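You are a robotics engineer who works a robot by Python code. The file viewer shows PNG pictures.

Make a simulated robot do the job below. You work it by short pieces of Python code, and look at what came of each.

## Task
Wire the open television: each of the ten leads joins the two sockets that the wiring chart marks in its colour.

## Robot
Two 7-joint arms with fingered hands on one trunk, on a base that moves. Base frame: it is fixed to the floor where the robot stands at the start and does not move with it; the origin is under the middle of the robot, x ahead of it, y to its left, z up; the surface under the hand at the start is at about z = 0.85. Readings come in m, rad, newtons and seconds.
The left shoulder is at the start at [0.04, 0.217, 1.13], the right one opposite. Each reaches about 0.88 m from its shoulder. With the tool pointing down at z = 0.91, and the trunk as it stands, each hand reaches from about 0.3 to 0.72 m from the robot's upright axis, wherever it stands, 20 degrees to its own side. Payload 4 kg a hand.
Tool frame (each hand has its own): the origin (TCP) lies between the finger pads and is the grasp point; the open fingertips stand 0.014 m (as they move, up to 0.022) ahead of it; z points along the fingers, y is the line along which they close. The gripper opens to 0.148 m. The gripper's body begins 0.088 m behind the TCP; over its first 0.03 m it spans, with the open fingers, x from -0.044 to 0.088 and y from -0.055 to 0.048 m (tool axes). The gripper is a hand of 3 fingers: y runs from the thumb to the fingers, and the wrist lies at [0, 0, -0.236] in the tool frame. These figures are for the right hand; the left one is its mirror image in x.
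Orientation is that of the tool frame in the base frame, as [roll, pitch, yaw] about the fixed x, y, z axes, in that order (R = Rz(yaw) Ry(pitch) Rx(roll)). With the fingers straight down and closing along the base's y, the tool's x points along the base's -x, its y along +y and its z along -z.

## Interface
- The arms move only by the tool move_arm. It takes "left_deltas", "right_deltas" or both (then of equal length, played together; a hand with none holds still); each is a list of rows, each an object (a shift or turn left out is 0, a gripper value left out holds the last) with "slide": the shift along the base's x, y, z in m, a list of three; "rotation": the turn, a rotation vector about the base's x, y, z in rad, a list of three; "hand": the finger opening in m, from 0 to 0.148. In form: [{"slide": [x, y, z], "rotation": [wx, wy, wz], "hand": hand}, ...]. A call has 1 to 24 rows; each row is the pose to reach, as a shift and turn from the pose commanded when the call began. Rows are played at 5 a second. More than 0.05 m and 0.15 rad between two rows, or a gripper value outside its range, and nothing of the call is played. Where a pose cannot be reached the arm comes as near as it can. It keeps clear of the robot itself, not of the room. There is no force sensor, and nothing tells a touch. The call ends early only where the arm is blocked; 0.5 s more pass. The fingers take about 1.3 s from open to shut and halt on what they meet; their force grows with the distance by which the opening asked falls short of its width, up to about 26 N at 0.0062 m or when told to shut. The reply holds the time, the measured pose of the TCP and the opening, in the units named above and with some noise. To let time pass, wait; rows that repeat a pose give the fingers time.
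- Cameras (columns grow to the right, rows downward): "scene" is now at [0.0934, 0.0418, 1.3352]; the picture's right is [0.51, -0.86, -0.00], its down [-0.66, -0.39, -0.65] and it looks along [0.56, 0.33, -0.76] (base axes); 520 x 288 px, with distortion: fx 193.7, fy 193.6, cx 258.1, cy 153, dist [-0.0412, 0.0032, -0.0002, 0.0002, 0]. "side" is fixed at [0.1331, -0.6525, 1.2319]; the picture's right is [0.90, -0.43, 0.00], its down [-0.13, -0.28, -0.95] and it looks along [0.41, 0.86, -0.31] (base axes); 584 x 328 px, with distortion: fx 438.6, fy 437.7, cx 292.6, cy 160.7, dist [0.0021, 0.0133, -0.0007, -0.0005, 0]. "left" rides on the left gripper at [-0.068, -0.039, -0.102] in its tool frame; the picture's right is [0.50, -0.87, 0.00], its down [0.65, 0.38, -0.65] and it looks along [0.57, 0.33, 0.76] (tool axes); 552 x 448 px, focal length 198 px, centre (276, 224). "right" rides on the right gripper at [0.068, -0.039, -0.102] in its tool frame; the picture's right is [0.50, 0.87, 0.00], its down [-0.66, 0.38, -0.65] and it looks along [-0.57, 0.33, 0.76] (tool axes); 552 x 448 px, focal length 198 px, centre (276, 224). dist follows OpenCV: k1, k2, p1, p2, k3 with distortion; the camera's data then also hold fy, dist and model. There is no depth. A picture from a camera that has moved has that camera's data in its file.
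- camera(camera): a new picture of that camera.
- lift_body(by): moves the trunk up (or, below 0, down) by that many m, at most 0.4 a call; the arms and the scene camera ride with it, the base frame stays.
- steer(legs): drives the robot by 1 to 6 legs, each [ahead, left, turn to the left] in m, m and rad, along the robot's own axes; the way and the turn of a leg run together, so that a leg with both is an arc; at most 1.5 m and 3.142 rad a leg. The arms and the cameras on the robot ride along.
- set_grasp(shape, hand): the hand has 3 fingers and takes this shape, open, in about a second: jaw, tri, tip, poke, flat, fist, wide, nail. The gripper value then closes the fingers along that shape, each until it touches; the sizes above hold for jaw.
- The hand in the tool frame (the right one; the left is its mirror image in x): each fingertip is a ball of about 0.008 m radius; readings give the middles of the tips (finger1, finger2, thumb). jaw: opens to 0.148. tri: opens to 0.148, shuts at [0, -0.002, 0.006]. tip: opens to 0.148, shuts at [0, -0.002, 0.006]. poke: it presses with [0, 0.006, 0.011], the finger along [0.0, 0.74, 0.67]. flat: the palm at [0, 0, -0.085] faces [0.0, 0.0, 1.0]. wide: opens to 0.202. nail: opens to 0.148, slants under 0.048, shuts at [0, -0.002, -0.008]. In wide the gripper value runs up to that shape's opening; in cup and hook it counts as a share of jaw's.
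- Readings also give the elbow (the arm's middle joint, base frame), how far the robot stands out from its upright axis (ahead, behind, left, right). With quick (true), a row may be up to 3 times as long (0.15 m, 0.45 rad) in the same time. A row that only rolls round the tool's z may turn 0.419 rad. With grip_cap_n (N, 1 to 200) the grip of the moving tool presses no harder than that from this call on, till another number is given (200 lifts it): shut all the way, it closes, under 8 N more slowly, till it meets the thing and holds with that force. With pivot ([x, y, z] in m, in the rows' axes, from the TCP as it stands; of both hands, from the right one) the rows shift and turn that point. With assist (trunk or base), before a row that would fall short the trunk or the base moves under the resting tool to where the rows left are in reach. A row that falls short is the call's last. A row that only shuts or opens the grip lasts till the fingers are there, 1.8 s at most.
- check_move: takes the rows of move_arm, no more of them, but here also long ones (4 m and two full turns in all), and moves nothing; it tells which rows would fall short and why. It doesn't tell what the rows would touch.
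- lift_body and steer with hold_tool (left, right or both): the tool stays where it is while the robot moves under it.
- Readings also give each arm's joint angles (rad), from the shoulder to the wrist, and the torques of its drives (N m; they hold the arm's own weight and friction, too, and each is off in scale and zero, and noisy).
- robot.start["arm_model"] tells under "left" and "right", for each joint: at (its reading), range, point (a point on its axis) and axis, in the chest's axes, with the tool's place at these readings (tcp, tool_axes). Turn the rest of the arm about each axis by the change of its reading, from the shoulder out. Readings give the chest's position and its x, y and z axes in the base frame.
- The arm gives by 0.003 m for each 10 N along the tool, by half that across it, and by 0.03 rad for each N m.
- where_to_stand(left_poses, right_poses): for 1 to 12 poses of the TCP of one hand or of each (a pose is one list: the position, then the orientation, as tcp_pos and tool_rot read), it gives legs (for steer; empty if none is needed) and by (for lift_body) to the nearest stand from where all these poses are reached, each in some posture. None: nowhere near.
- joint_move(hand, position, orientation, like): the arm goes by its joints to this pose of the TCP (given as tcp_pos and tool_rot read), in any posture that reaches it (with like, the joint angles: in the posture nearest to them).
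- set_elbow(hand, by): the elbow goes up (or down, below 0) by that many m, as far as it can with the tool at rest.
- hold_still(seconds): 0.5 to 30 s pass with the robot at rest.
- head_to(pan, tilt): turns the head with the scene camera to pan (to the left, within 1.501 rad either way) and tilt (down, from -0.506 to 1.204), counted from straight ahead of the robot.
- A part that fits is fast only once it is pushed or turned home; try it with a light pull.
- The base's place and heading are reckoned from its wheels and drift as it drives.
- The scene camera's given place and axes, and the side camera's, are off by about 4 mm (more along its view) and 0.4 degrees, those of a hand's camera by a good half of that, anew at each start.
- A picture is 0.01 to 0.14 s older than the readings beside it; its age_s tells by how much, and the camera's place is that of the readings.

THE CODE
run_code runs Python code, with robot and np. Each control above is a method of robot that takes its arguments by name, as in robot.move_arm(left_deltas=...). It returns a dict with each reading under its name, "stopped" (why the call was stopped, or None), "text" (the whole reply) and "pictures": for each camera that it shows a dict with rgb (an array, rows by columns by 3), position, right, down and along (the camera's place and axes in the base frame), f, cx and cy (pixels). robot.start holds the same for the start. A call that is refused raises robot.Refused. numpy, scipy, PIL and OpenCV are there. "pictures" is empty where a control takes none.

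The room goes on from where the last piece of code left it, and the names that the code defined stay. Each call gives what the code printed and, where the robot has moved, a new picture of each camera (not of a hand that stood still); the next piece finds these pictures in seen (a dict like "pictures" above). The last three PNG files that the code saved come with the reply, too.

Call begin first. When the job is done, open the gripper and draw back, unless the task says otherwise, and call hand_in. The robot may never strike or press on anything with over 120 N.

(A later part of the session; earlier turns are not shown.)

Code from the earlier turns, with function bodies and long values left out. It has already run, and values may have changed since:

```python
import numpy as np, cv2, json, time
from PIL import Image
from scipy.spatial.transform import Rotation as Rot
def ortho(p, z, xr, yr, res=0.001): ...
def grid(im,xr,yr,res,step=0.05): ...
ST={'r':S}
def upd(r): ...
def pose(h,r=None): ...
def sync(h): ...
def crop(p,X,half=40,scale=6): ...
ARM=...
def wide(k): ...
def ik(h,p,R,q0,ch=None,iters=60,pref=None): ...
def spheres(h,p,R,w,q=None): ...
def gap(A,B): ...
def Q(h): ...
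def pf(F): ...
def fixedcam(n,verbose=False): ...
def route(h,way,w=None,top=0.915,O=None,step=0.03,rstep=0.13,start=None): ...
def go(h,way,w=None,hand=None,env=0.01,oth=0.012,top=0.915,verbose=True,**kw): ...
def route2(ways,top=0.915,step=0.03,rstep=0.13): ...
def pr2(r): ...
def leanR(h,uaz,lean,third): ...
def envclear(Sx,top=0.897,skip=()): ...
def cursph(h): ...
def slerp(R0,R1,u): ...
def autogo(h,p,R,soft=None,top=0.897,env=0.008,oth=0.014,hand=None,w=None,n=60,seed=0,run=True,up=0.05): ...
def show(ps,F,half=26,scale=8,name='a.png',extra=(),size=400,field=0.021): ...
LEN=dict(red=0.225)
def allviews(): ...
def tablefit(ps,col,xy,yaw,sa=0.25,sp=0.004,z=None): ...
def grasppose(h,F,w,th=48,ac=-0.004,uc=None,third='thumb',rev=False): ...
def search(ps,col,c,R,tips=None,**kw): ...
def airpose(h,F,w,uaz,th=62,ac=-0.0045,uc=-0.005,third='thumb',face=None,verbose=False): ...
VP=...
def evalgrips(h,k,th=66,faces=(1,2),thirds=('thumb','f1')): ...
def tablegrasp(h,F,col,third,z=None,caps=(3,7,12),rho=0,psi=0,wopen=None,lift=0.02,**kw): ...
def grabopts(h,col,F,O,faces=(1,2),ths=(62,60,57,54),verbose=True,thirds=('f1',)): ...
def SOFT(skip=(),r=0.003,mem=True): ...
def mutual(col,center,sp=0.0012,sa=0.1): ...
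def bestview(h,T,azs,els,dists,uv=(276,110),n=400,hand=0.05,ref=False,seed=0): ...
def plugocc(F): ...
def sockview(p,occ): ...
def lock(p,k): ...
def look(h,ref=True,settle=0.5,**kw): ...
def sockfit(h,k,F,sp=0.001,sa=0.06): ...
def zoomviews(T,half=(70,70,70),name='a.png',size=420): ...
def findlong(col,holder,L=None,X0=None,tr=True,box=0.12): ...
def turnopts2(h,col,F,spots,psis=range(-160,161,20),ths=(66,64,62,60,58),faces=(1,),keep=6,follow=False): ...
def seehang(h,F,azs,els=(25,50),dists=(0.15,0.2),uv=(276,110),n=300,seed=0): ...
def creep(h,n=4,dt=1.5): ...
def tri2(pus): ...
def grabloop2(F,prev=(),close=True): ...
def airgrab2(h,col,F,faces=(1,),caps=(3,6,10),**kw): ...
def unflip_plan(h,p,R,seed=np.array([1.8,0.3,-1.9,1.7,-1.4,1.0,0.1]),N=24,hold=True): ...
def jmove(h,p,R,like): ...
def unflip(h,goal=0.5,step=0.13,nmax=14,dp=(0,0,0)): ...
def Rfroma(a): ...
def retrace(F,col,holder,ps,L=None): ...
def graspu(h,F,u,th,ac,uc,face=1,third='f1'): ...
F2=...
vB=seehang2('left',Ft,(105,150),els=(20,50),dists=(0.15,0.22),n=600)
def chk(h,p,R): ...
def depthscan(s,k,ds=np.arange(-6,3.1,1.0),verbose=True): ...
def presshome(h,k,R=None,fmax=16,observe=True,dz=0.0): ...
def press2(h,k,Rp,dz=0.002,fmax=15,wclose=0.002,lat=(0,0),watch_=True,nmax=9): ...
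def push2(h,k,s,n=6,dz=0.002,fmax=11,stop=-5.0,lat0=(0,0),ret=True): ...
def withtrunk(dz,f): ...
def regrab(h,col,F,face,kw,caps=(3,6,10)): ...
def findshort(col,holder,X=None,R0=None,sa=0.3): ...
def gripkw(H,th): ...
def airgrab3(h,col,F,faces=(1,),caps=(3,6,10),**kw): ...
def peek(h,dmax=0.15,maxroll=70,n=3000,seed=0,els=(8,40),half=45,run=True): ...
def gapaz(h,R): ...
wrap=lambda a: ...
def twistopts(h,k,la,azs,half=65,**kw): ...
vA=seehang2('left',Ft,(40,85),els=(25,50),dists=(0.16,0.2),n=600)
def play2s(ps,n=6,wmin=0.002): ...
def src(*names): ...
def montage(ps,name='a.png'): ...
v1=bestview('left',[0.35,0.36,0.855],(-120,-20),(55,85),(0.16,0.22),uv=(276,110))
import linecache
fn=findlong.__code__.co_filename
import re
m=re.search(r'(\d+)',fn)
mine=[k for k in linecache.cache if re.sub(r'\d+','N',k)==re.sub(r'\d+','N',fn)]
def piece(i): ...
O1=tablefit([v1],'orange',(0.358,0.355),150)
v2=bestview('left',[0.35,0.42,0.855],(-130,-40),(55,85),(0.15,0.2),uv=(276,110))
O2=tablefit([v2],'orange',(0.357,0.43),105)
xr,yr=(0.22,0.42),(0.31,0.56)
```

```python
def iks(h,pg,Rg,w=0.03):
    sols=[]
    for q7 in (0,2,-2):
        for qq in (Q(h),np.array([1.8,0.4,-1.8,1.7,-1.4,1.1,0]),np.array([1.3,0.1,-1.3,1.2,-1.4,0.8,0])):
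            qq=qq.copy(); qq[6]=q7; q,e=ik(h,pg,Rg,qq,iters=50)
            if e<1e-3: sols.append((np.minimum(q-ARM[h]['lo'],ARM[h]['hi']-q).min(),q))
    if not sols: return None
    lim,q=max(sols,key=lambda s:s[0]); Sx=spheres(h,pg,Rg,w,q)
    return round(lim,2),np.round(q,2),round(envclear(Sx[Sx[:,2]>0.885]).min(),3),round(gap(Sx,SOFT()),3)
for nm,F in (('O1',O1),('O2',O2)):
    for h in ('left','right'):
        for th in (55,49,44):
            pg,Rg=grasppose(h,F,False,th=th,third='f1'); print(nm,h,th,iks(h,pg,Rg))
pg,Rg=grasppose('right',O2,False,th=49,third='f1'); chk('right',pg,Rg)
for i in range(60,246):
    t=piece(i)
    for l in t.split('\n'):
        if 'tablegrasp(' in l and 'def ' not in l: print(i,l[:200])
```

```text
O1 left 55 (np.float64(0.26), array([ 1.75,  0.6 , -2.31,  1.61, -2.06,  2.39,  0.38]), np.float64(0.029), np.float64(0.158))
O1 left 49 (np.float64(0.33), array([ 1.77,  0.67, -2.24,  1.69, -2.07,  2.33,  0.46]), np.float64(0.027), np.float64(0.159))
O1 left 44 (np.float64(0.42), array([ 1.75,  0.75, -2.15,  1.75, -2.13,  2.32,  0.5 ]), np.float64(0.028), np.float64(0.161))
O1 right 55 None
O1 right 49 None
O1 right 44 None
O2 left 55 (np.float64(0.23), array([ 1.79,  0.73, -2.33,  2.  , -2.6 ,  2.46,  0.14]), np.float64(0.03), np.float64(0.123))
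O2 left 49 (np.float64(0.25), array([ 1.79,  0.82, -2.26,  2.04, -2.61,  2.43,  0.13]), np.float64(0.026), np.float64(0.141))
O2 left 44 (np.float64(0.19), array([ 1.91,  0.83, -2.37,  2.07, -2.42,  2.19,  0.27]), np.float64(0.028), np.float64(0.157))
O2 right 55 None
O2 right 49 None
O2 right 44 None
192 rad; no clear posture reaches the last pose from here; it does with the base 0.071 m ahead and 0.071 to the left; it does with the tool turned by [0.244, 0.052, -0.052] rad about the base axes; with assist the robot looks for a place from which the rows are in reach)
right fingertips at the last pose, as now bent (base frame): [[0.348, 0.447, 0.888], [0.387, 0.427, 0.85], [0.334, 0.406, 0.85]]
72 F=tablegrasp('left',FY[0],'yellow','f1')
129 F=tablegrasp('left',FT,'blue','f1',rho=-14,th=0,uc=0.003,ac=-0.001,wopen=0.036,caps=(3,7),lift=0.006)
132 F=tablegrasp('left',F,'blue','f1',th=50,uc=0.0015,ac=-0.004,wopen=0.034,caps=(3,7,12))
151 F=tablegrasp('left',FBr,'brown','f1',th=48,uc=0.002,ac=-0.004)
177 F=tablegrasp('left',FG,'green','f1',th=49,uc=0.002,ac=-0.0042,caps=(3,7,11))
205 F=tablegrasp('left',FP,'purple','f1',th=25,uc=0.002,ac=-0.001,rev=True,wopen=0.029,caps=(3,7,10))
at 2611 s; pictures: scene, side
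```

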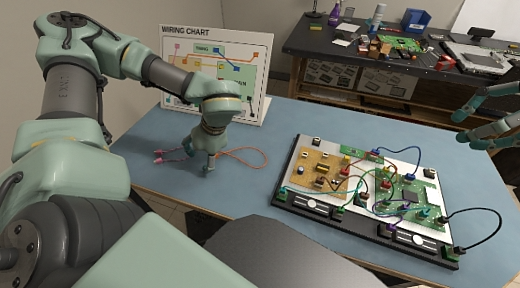

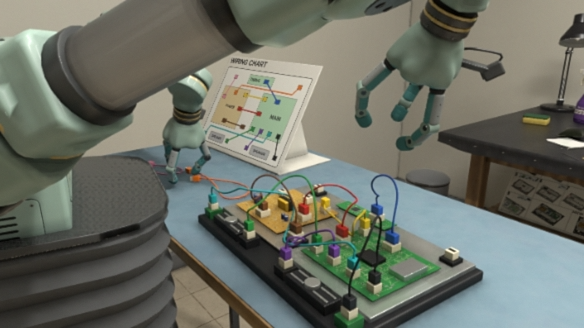

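```python
print({c:wide(c) for c in LEN})
for th in (50,56,70): evalgrips('left','orangeA',th=th,faces=(1,),thirds=('f1',))
Image.fromarray(crop(v1,np.array([0.381,0.339,0.853]),30,8)).save('a.png')
pg,Rg=grasppose('left',O2,False,th=50,uc=0.002,ac=-0.0042,third='f1')
r=route('left',[(pose('left')[0]+[0,0,0.02],pose('left')[1]),(pg+[0,0,0.05],Rg),(pg+[0,0,0.02],Rg)],0.04,top=0.897); print(r['ok'],r['env'],r['lim'],np.round(r['q'],2))
chk('left',pg,Rg)
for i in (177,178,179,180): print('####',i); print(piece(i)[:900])
```

```text
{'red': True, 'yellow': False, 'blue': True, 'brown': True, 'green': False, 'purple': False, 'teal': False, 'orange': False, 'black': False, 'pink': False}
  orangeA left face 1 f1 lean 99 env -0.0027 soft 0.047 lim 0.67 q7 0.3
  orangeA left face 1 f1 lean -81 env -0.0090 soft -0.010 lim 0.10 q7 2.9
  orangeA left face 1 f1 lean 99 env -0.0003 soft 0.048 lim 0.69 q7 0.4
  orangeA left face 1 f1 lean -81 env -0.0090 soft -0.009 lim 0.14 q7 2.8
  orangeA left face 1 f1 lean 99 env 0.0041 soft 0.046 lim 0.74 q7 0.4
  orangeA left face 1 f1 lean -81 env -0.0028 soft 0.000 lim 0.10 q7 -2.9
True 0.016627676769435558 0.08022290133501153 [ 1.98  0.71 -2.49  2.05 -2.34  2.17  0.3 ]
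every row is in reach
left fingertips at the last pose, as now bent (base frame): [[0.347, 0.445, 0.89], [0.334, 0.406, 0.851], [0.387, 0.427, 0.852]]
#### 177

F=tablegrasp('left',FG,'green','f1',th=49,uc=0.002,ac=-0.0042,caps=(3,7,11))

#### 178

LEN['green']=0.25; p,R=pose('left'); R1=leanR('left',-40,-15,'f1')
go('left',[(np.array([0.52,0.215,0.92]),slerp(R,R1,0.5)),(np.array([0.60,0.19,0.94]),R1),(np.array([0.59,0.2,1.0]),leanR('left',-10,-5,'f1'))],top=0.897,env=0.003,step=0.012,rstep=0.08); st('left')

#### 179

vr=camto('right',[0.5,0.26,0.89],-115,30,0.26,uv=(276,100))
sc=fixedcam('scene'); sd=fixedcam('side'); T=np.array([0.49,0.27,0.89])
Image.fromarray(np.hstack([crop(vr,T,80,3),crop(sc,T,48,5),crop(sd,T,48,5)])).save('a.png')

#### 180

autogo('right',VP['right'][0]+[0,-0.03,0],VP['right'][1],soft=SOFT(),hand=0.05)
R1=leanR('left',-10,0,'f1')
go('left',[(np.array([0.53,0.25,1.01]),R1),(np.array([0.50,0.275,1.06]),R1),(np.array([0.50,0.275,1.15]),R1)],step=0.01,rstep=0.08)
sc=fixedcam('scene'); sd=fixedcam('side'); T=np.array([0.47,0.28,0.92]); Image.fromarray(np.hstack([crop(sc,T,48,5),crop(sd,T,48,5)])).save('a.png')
at 2611 s; pictures: scene, side, a.png
```

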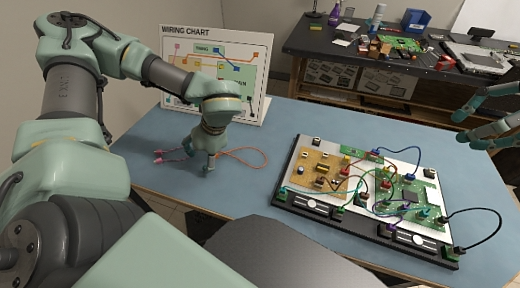

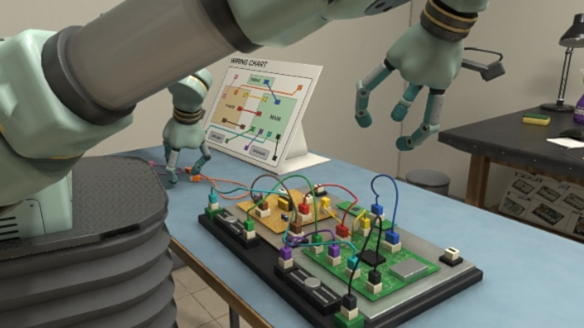

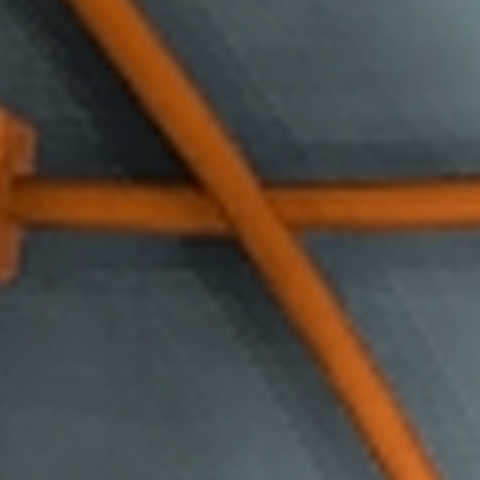

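```python
FO=tablegrasp('left',O2,'orange','f1',th=49,uc=0.002,ac=-0.0042,caps=(3,7,11)); print(np.round(Q('left'),2))
```

```text
autogo left try 0 env 0.020 oth 0.175 [ 2.04  0.73 -2.49  2.07 -2.31  2.18  0.26] 4
   refit [-0.7  0.5 -0.3] [0.87] [164]
  fine [[0.6, 0.3, -7.4], [0.7, -0.0, -0.1]] [-0.2 -0.1  0.1]
   refit [ 0.7 -0.4  0.1] [0.84] [171]
   err [-0.4  0.4 -3.3] [-0.2  0.4 -0.5]
   cap 3 w 0.0127 r [12.5 15.6 13.7] z [6.1 6.2 5.1]
   cap 7 w 0.0136 r [ 7.7 13.8 12.5] z [5.5 4.7 3.4]
   cap 11 w 0.0127 r [ 6.6 12.9 12.5] z [5.  5.6 3.4]
   lifted w 0.0116
[ 1.96  0.74 -2.45  2.06 -2.36  2.2   0.27]
at 2625 s; pictures: scene, left, side, a.png
```

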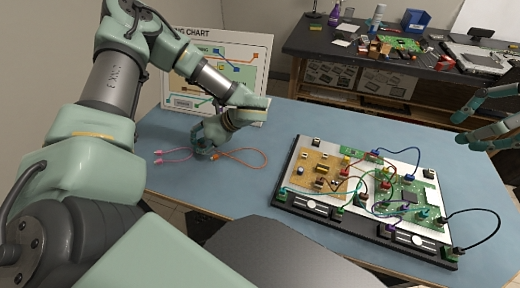

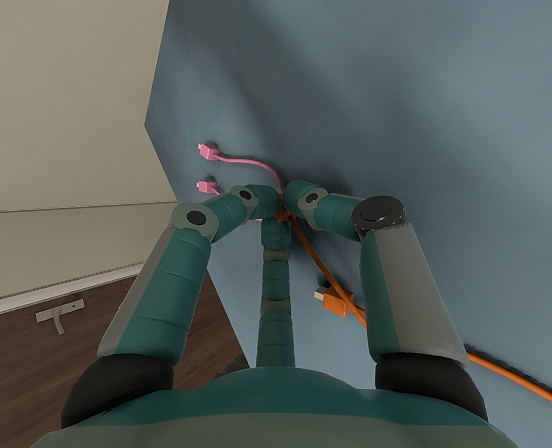

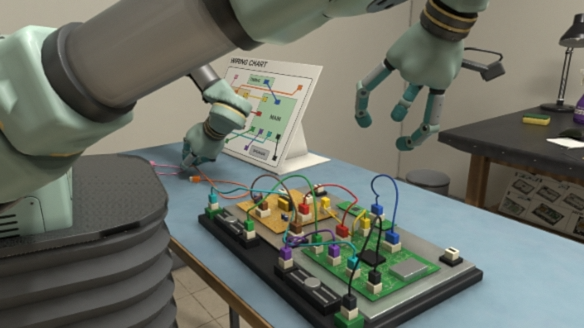

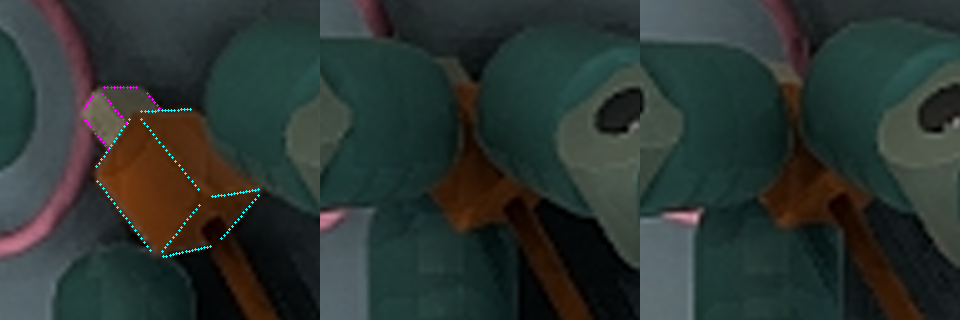

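```python
creep('left',3)
p,R=pose('left'); R1=leanR('left',108,10,'f1')
way=[(np.array([0.37,0.41,0.93]),R),(np.array([0.385,0.37,1.0]),slerp(R,R1,0.5)),(np.array([0.39,0.33,1.08]),R1)]
r=route('left',way,step=0.012,rstep=0.07,top=0.897); print(r['ok'],r['env'],r['oth'],r['lim'],np.round(r['q'],2))
go('left',way,step=0.012,rstep=0.07,top=0.897); creep('left',1)
sc=fixedcam('scene'); sd=fixedcam('side'); T=np.array([0.38,0.33,0.94]); Image.fromarray(np.hstack([crop(sc,T,70,4),crop(sd,T,70,4)])).save('a.png')
```

```text
w 0.0116 r [ 6.7 13.  13.1]
   w 0.0116 r [ 6.7 14.2 13.1]
   w 0.0116 r [ 6.7 14.2 13.1]
True 0.029444273595206856 0.3391149838568075 0.5377277711254076 [ 2.35  1.18 -1.92  1.98 -1.75  2.02 -0.07]
route left ok True env 0.029 oth 0.339 lim 0.54 [ 2.35  1.18 -1.92  1.98 -1.75  2.02 -0.07] 21
   w 0.011 r [ 6.2 14.2 13.1]
at 2637 s; pictures: scene, left, side, a.png
```

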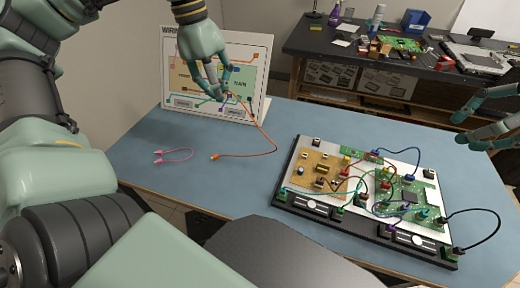

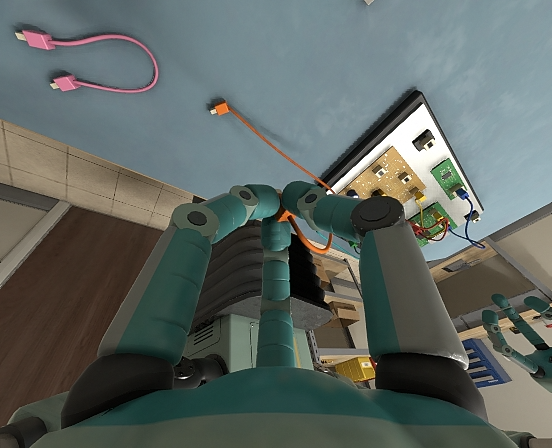

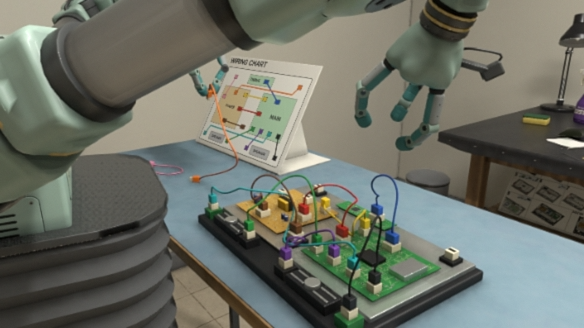

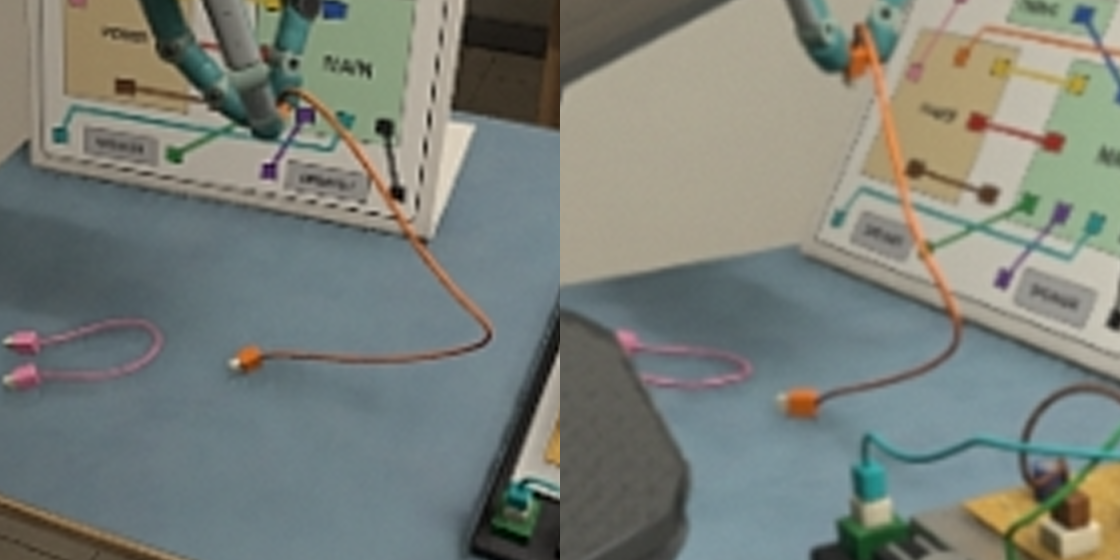

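```python
r=robot.lift_body(by=0.15); upd(r); sync('left'); sync('right'); print(ST['r']['chest position'],pose('left')[0]); creep('left',1)
autogo('right',np.array([0.43,0.02,1.09]),VP['right'][1],soft=SOFT(),hand=0.05)
go('left',[(np.array([0.385,0.32,1.33]),R1)],step=0.008); creep('left',2)
_=zoomviews((0.38,0.30,0.98),(70,90,90))
```

```text
[0.0049, 0.0011, 1.2768] [0.3899 0.3303 1.2291]
   w 0.011 r [ 6.2 14.2 13.1]
autogo right try 0 env 0.153 oth 0.091 [ 2.02  0.41 -2.12  1.96 -1.23  0.71  0.41] 9
route left ok True env 0.300 oth 0.288 lim 0.45 [ 2.51  1.04 -1.89  1.77 -1.74  2.27 -0.23] 13
   w 0.011 r [ 6.2 14.2 13.1]
   w 0.011 r [ 6.2 14.2 13.1]
at 2651 s; pictures: scene, right, left, side, a.png
```

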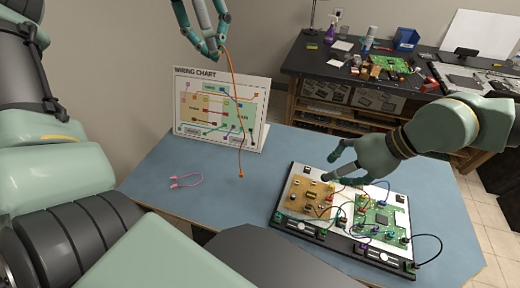

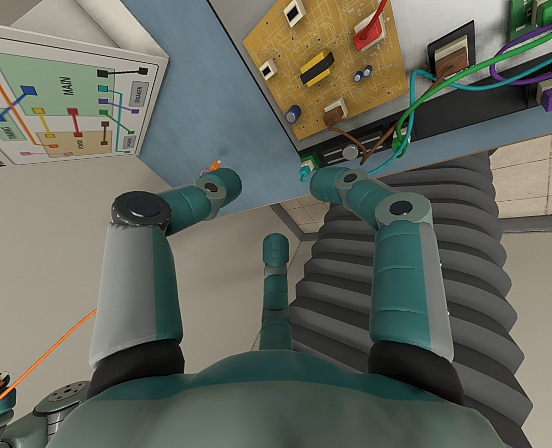

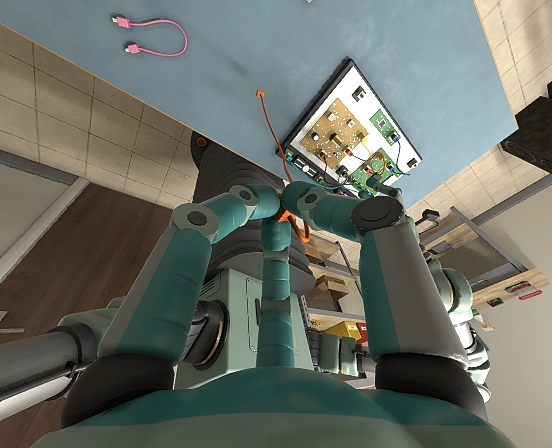

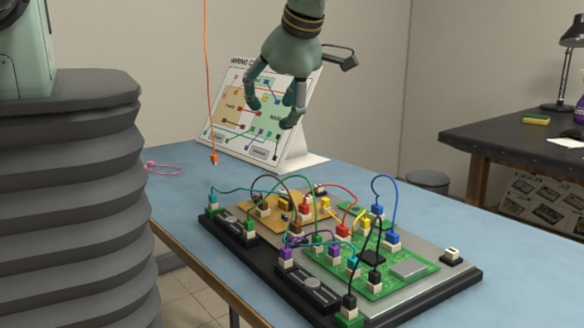

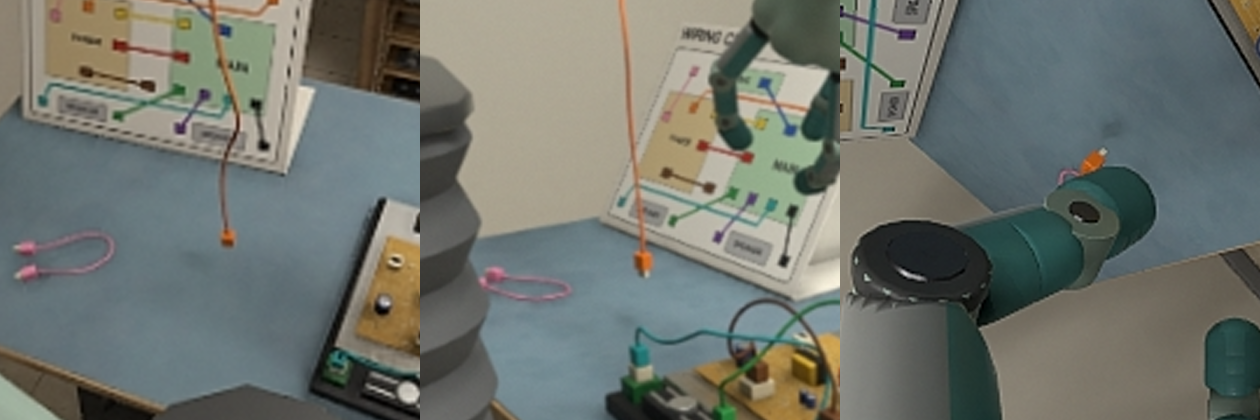

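```python
way=[(np.array([0.39,0.31,1.435]),R1),(np.array([0.41,0.20,1.44]),R1)]
r=route('left',way,step=0.01); print(r['ok'],r['lim'],np.round(r['q'],2),r['oth'])
go('left',way,step=0.008); upd(robot.hold_still(seconds=10)); creep('left',1)
FB,ps=findlong('orange','left')
print('Y az %.0f'%np.degrees(np.arctan2(FB['R'][1,1],FB['R'][0,1])))
op=grabopts('right','orange',FB,cursph('left'),faces=(1,),ths=(62,60,58,56))
```

```text
True 0.43466946744623636 [ 2.53  0.63 -1.78  1.41 -1.68  2.4  -0.21] 0.25548966373574894
route left ok True env 0.361 oth 0.255 lim 0.43 [ 2.53  0.63 -1.78  1.41 -1.68  2.4  -0.21] 28
   w 0.0105 r [ 6.2 14.2 13.1]
c [0.4158 0.1663 1.0366] a [-0.002 -0.11  -0.994] Y [-0.458  0.884 -0.096] q [0.71 0.62] sd [0.6 0.8 0.7 3.7 2.7 3.5] s [31. 31. 31.]
vox 0.71 Z az 27 rel [ 0.006 -0.032 -0.403] 2
cord cost 0.34 len 0.438 [[0.0, 1.0, 8.0], [-1.0, -2.0, 47.0], [-5.0, -8.0, 97.0], [-9.0, -13.0, 136.0], [-11.0, -22.0, 167.0], [-13.0, -33.0, 197.0], [-17.0, -38.0, 231.0], [-16.0, -31.0, 265.0], [-9.0, -17.0, 299.0], [-11.0, -15.0, 342.0], [-17.0, -15.0, 384.0], [-7.0, 7.0, 405.0]]
Y az 117
  opt face 1 -63 f1 th 56 cord 0.005 oth 0.167 env 0.118 soft 0.128 lim 0.43
at 2670 s; pictures: scene, left, side, a.png
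```

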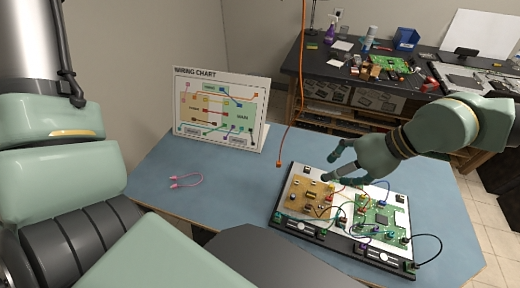

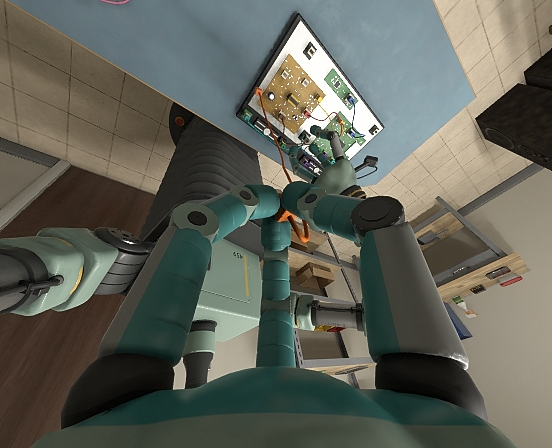

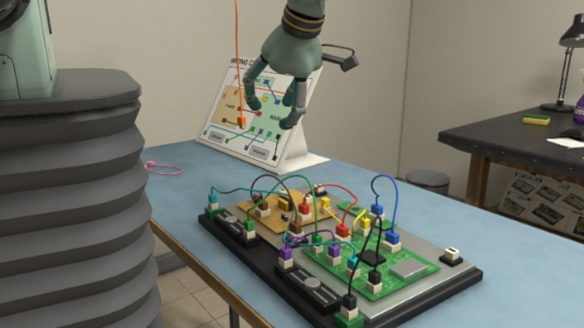

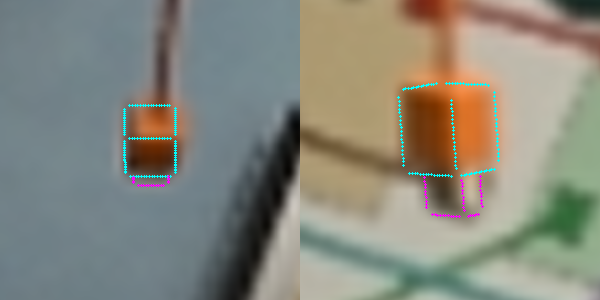

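```python
vB=seehang2('right',FB,(-150,-110),els=(15,45),dists=(0.14,0.2),n=600)
vA=seehang2('right',FB,(-60,-15),els=(20,50),dists=(0.14,0.2),n=600)
F2=search([vA,vB],'orange',FB['c'],FB['R'],sp=0.002,sa=0.15,rollfree=True,tries=4,ef=dict(freecam=0.0004)); pf(F2); print(vA['nref'],vB['nref']); show([vA,vB],F2)
print('Y az %.0f'%np.degrees(np.arctan2(F2['R'][1,1],F2['R'][0,1])))
ps=allviews(); retrace(F2,'orange','left',ps)
for th in (62,60,58,56,54): op=grabopts('right','orange',F2,cursph('left'),faces=(1,),ths=(th,))
```

```text
Traceback (most recent call last):
  File "code404", line 1, in <module>
    vB=seehang2('right',FB,(-150,-110),els=(15,45),dists=(0.14,0.2),n=600)
RuntimeError: no view
at 2670 s; pictures: none, as the robot has not moved
```

```python
VS=[]
for azs,els in (((-130,-95),(10,40)),((-95,-60),(10,40)),((-40,10),(20,60))):
    try: VS.append(seehang2('right',FB,azs,els=els,dists=(0.14,0.21),n=600)); print(np.round(Q('right'),2))
    except RuntimeError as e: print(azs,e)
F2=search(VS,'orange',FB['c'],FB['R'],sp=0.002,sa=0.15,rollfree=True,tries=4,ef=dict(freecam=0.0004)); pf(F2); print([v['nref'] for v in VS]); show(VS,F2)
print('Y az %.0f'%np.degrees(np.arctan2(F2['R'][1,1],F2['R'][0,1])))
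ps=allviews(); retrace(F2,'orange','left',ps)
for th in (62,60,58,56,54): op=grabopts('right','orange',F2,cursph('left'),faces=(1,),ths=(th,))
```

```text
(-130, -95) no view
autogo right try 0 env 0.119 oth 0.025 [ 1.62  0.33 -1.92  2.22 -2.68  0.61  1.28] 5
[-82.87  36.35   0.14]
[ 1.59  0.35 -1.9   2.23 -2.66  0.62  1.23]
autogo right try 0 env 0.121 oth 0.019 [ 1.92  0.03 -2.5   1.53 -2.45 -1.05  1.73] 6
[-38.99  32.47   0.14]
[ 1.93  0.01 -2.54  1.52 -2.38 -1.07  1.69]
c [0.4136 0.1647 1.0375] a [ 0.007  0.002 -1.   ] Y [ 0.433 -0.901  0.001] q [0.82 0.63] sd [0.3 0.4 0.4 0.5 0.3 0.4] s [293. 292. 292. 292.]
[0, 0]
Y az -64
cord cost 0.34 [[-0.0, -0.0, 8.0], [-0.0, 0.0, 24.0], [-0.0, 1.0, 49.0], [-1.0, 0.0, 77.0], [-3.0, -4.0, 104.0], [-6.0, -10.0, 128.0], [-9.0, -17.0, 149.0], [-11.0, -24.0, 169.0]]
  opt face 1 -64 f1 th 62 cord 0.003 oth 0.164 env 0.120 soft 0.127 lim 0.45
  opt face 1 -64 f1 th 60 cord 0.005 oth 0.172 env 0.119 soft 0.125 lim 0.47
  opt face 1 -64 f1 th 58 cord 0.008 oth 0.181 env 0.118 soft 0.123 lim 0.49
  opt face 1 -64 f1 th 56 cord 0.012 oth 0.189 env 0.116 soft 0.121 lim 0.51
  opt face 1 -64 f1 th 54 cord 0.017 oth 0.198 env 0.115 soft 0.119 lim 0.53
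at 2676 s; pictures: scene, right, side, a.png
```

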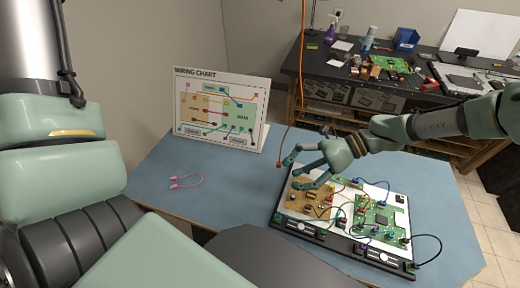

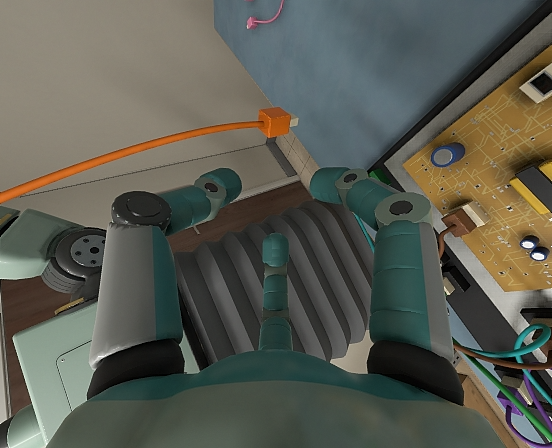

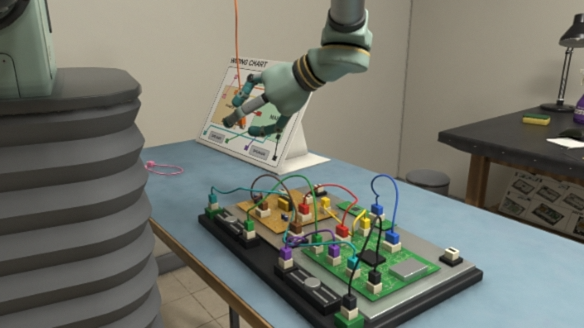

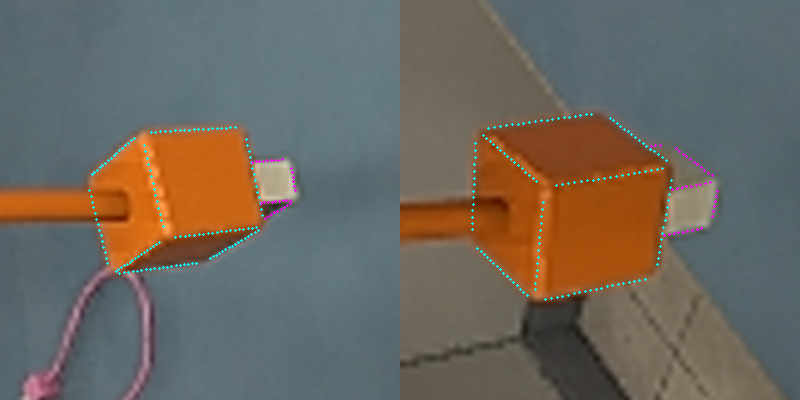

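```python
p,R=pose('right'); go('right',[(p+[0.03,-0.12,0.03],R)],step=0.02); print(np.round(Q('right'),2),pose('right')[0])
pg,Rg=airpose('right',F2,False,-64,third='f1',face=1,**gripkw(0.007,59))
for dz in (0,-0.05,-0.08):
    def f():
        q,e=ik('right',pg,Rg,np.array([1.8,0.4,-1.8,1.7,-1.4,1.1,0]),iters=60); qL,eL=ik('left',*pose('left'),Q('left'),iters=60); print(dz,np.round(q,2),round(e,4),np.round(qL,2),round(eL,4))
    withtrunk(dz,f)
Rt_=leanR('right',-75,20,'f1'); pt_=np.array([0.47,-0.02,1.13])
try:
    r=robot.joint_move(hand='right',position=pt_.tolist(),orientation=Rot.from_matrix(Rt_).as_euler('xyz').tolist(),like=[1.9,0.5,-1.9,1.8,-1.4,1.1,0.]); upd(r); sync('right'); print(np.round(Q('right'),2),pose('right')[0])
except robot.Refused as e: print('refused',e)
```

```text
route right ok True env 0.114 oth 0.293 lim 0.03 [ 1.97  0.29 -2.54  1.53 -2.56 -1.28  1.83] 7
[ 1.99  0.28 -2.57  1.54 -2.53 -1.28  1.8 ] [ 0.4264 -0.0092  1.0871]
0 [ 1.67  0.08 -1.81  1.58 -1.41  1.04  0.07] 0.0001 [ 2.53  0.63 -1.77  1.42 -1.68  2.39 -0.19] 0.0
-0.05 [ 1.75  0.09 -1.76  1.58 -1.36  1.12  0.05] 0.0001 [ 2.63  0.52 -1.9   1.19 -1.72  2.56 -0.46] 0.0
-0.08 [ 1.8   0.09 -1.73  1.57 -1.32  1.16  0.03] 0.0001 [ 2.7   0.43 -2.04  1.02 -1.75  2.7  -0.69] 0.0001
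[ 1.97  0.44 -1.92  1.74 -1.35  1.26 -0.02] [ 0.4714 -0.0199  1.1301]
at 2682 s; pictures: scene, right, side
```

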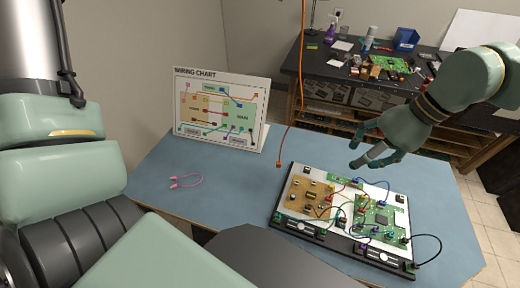

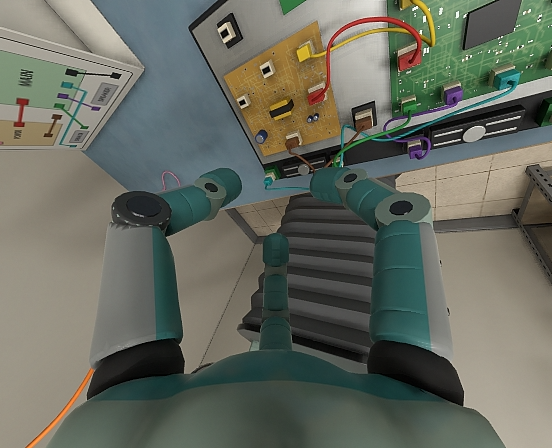

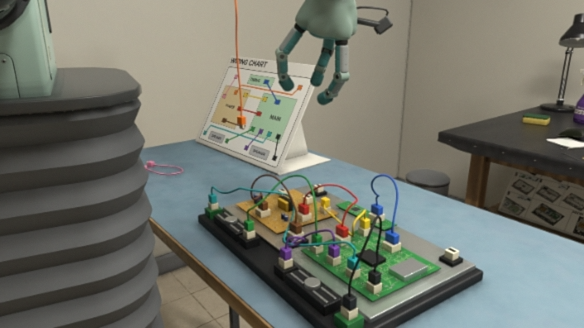

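```python
FG=airgrab3('right','orange',F2,ths=(59,)); creep('right',3); print(np.round(Q('right'),2),ST['r']['left_width'])
```

```text
opt face 1 -64 f1 th 59 cord 0.006 oth 0.177 env 0.118 soft 0.124 lim 0.48
chosen face 1 -64 f1 {'th': 59, 'ac': -0.0048, 'uc': -0.0032756507199752866}
autogo right try 0 env 0.127 oth 0.050 [ 1.72  0.2  -1.84  1.6  -1.32  1.09 -0.09] 5
   ref 1 q [0.82] lat 0.5 rot 0 1view depth 2.3 moved [-0.   0.2  0.4] err [-6.4  5.1 -2.5] [ 0.3 -0.   0.2]
   ref 0 q [0.82] lat 0.9 rot 1 1view depth 2.3 moved [-0.1 -0.9 -0.2] err [0.6 0.1 0.2] [0.2 0.2 0.1]
   cap 3 w 0.0091 r [ 7.8 15.8 13.1] z [4.7 5.8 5.5]
   cap 6 w 0.0083 r [ 7.7 14.4 11.9] z [5.1 5.6 5.7]
   cap 10 w 0.0094 r [ 6.9 14.4 11.5] z [4.6 6.4 4.8]
   f2-thumb 22.3
   w 0.0082 r [ 6.9 14.4 12. ]
   w 0.0082 r [ 6.9 14.4 12. ]
   w 0.0083 r [ 6.9 14.4 10.6]
[ 1.69  0.09 -1.83  1.59 -1.38  1.01  0.06] 0.0105
at 2697 s; pictures: scene, right, side, a.png
```

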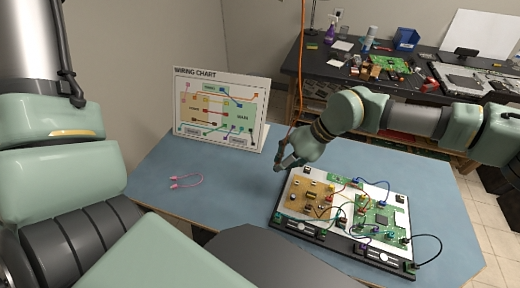

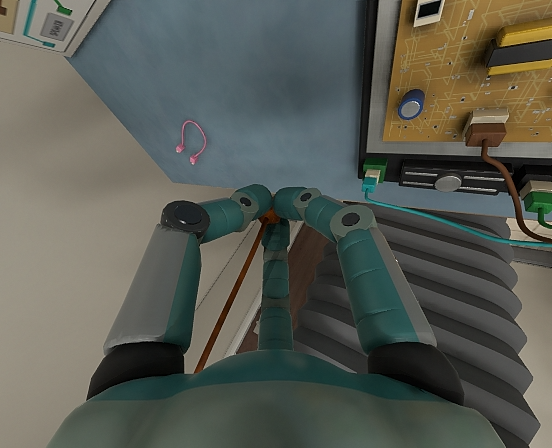

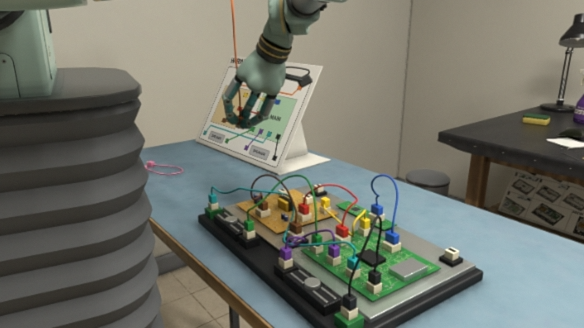

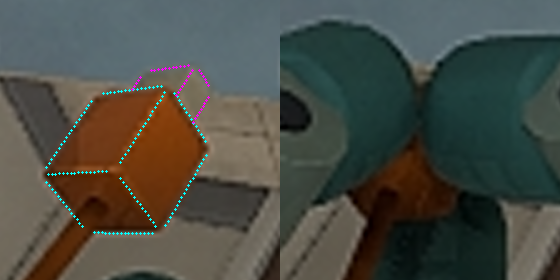

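```python
pR,RR_=pose('right')
W={'left':[(np.array([0.41,0.23,1.41]),R1),(np.array([0.42,0.30,1.32]),leanR('left',100,18,'f1')),(np.array([0.43,0.31,1.20]),leanR('left',92,25,'f1')),(np.array([0.43,0.29,1.17]),leanR('left',90,27,'f1'))],
   'right':[(pR+[0,0,0.01],RR_),(np.array([0.42,0.17,1.09]),leanR('right',-72,28,'f1')),(np.array([0.43,0.17,1.14]),leanR('right',-85,25,'f1')),(np.array([0.43,0.17,1.16]),leanR('right',-88,25,'f1'))]}
r=route2(W,step=0.012,rstep=0.08); pr2(r); assert r['ok'] and r['oth']>0.012 and r['dist']<0.41
play2s(r['ps'],n=8); print(np.round(Q('left'),2),np.round(Q('right'),2))
mutual('orange',(0.43,0.22,1.16),sp=0.002,sa=0.15); print(np.round(Q('left'),2),np.round(Q('right'),2))
```

```text
route2 True None {'left': np.float64(0.205), 'right': np.float64(0.114)} oth 0.086 dist 0.390 {'left': [1.97, 1.19, -1.75, 1.86, -1.52, 1.7, -0.37], 'right': [1.99, 0.04, -1.8, 1.61, -1.38, 1.08, 0.6]}
8 0.0105 0.0082 {'left': [6.2, 14.2, 13.1], 'right': [6.9, 14.4, 10.6]}
16 0.0103 0.0083 {'left': [4.7, 13.6, 13.1], 'right': [6.9, 14.4, 10.6]}
24 0.0103 0.0083 {'left': [4.7, 13.6, 13.1], 'right': [6.9, 14.4, 10.6]}
32 0.0103 0.0075 {'left': [4.7, 13.6, 13.1], 'right': [6.0, 14.3, 10.9]}
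[ 2.01  1.18 -1.8   1.87 -1.5   1.67 -0.36] [ 1.99  0.04 -1.8   1.62 -1.38  1.09  0.6 ]
106 mutual candidates
route2 True None {'left': np.float64(0.161), 'right': np.float64(0.238)} oth 0.032 dist 0.113 {'left': [1.91, 0.8, -1.95, 1.35, -1.42, 2.21, -1.57], 'right': [2.26, -0.18, -1.95, 1.81, -1.73, 0.96, 2.11]}
0.0102 0.0074
left q [0.73 0.8 ] [128, 41] [102. 101. 102.] tips [[-1.1, 11.9, 0.5], [-3.5, 2.4, -12.1], [-4.4, 2.8, 11.4]] theta 64 moved [ 1.4 -1.4  0.7] [ -0.4  -2.4 -15.2]
right q [0.68 0.56] [116, 43] [106. 106. 106.] tips [[-0.7, 12.2, -1.6], [-2.2, 0.4, 12.0], [-3.0, 1.4, -10.7]] theta 75 moved [-1.1  0.5  0.4] [ 1.1 -2.8 -2.4]
[ 1.9   0.8  -1.92  1.36 -1.43  2.21 -1.55] [ 2.26 -0.18 -1.95  1.82 -1.76  0.97  2.14]
at 2708 s; pictures: scene, right, left, side, a.png
```

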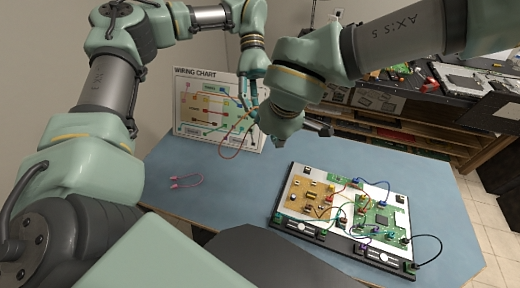

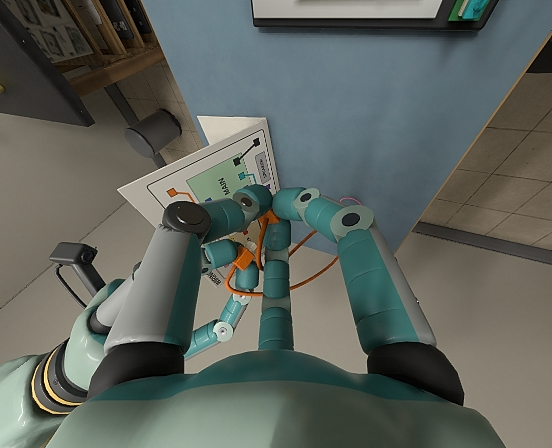

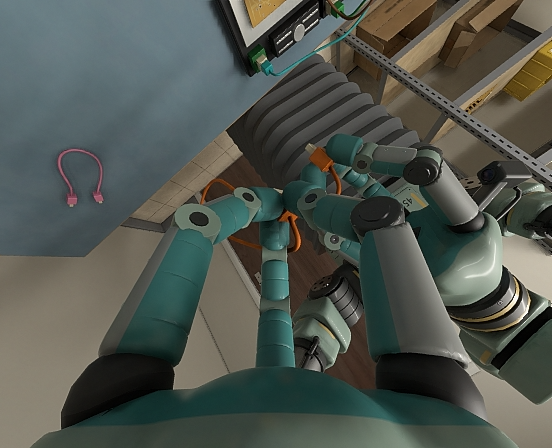

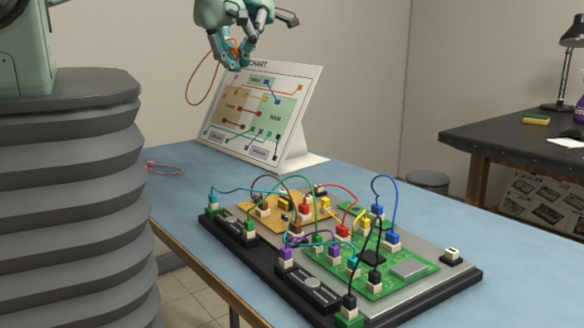

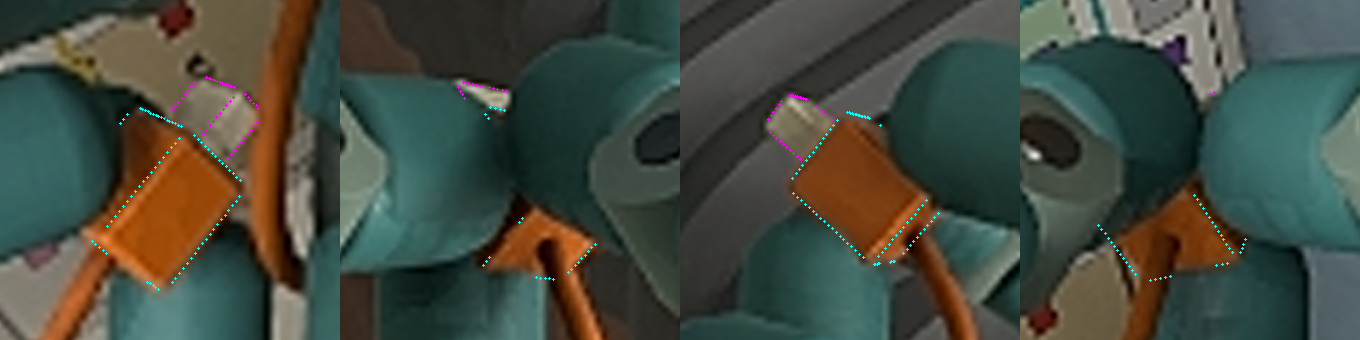

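```python
W={'left':[(np.array([0.43,0.30,1.17]),leanR('left',95,25,'f1'))],'right':[(np.array([0.43,0.15,1.17]),leanR('right',-85,20,'f1'))]}
r=route2(W,step=0.012,rstep=0.08); pr2(r); assert r['ok'] and r['oth']>0.012
play2s(r['ps'],n=8)
r=robot.lift_body(by=-0.147,hold_tool='both'); upd(r); sync('left'); sync('right'); print(r['text'][:200]); print(ST['r']['chest position'],pose('left')[0],pose('right')[0],np.round(Q('left'),2),np.round(Q('right'),2))
creep('left',2); creep('right',1)
ps=allviews(); montage(ps,'c.png')
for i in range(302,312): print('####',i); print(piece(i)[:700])
```

```text
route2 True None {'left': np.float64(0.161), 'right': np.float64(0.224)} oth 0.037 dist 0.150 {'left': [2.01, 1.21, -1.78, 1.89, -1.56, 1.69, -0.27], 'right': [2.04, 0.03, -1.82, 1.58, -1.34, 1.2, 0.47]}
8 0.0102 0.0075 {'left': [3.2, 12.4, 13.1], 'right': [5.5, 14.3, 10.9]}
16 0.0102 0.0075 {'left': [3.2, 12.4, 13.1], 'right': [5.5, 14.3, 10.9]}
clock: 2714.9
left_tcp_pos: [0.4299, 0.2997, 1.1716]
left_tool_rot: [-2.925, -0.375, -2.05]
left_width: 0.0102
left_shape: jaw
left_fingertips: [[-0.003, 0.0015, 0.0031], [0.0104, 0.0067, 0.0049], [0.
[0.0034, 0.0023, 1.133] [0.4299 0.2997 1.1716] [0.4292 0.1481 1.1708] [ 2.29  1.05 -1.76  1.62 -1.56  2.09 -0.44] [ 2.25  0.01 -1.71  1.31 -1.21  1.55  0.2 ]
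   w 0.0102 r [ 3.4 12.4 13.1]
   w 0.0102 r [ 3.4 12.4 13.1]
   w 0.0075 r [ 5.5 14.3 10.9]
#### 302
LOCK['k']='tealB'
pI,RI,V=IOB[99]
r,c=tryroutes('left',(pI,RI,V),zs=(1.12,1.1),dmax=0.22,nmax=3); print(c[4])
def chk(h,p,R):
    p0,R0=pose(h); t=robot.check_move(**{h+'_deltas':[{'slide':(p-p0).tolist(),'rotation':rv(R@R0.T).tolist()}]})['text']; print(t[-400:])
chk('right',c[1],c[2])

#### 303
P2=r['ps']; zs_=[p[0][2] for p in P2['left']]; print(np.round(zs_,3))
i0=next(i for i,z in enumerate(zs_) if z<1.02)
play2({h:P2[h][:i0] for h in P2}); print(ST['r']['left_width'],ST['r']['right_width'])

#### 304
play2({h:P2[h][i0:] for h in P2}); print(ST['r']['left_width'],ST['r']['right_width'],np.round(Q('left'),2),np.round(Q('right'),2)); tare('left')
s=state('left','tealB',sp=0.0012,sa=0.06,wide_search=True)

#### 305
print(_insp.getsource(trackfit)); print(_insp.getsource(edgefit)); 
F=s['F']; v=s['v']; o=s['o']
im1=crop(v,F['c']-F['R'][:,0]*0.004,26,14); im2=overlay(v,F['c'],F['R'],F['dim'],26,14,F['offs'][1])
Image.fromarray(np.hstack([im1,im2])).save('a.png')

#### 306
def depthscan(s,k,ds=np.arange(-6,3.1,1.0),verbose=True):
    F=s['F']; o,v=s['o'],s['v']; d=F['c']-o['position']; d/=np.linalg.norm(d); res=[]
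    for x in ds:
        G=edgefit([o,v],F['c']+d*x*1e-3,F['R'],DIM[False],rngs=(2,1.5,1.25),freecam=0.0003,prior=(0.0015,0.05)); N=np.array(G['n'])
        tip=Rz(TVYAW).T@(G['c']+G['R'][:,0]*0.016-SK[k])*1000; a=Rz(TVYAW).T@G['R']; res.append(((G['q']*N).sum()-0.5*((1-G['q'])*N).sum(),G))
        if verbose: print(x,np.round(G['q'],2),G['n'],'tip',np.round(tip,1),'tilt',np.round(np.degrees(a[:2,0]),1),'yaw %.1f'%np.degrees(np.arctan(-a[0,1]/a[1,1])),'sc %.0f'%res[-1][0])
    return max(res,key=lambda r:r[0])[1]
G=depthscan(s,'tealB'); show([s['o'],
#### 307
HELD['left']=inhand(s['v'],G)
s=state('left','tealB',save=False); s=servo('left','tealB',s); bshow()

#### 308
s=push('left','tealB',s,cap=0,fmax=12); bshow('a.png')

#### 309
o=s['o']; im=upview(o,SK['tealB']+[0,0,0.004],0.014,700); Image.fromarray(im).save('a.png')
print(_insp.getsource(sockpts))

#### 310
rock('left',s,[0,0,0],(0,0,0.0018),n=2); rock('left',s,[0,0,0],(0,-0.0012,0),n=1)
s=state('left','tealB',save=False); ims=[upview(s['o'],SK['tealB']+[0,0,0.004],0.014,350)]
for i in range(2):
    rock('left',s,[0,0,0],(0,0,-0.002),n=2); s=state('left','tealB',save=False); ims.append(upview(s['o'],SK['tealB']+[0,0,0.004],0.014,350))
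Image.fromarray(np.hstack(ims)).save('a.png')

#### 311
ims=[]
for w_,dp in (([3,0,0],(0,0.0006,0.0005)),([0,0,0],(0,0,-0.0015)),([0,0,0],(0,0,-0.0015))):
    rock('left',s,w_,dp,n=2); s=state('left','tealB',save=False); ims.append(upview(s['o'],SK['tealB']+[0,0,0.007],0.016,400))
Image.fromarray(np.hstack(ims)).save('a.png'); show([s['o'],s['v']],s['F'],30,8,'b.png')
at 2720 s; pictures: scene, right, left, side, c.png
```

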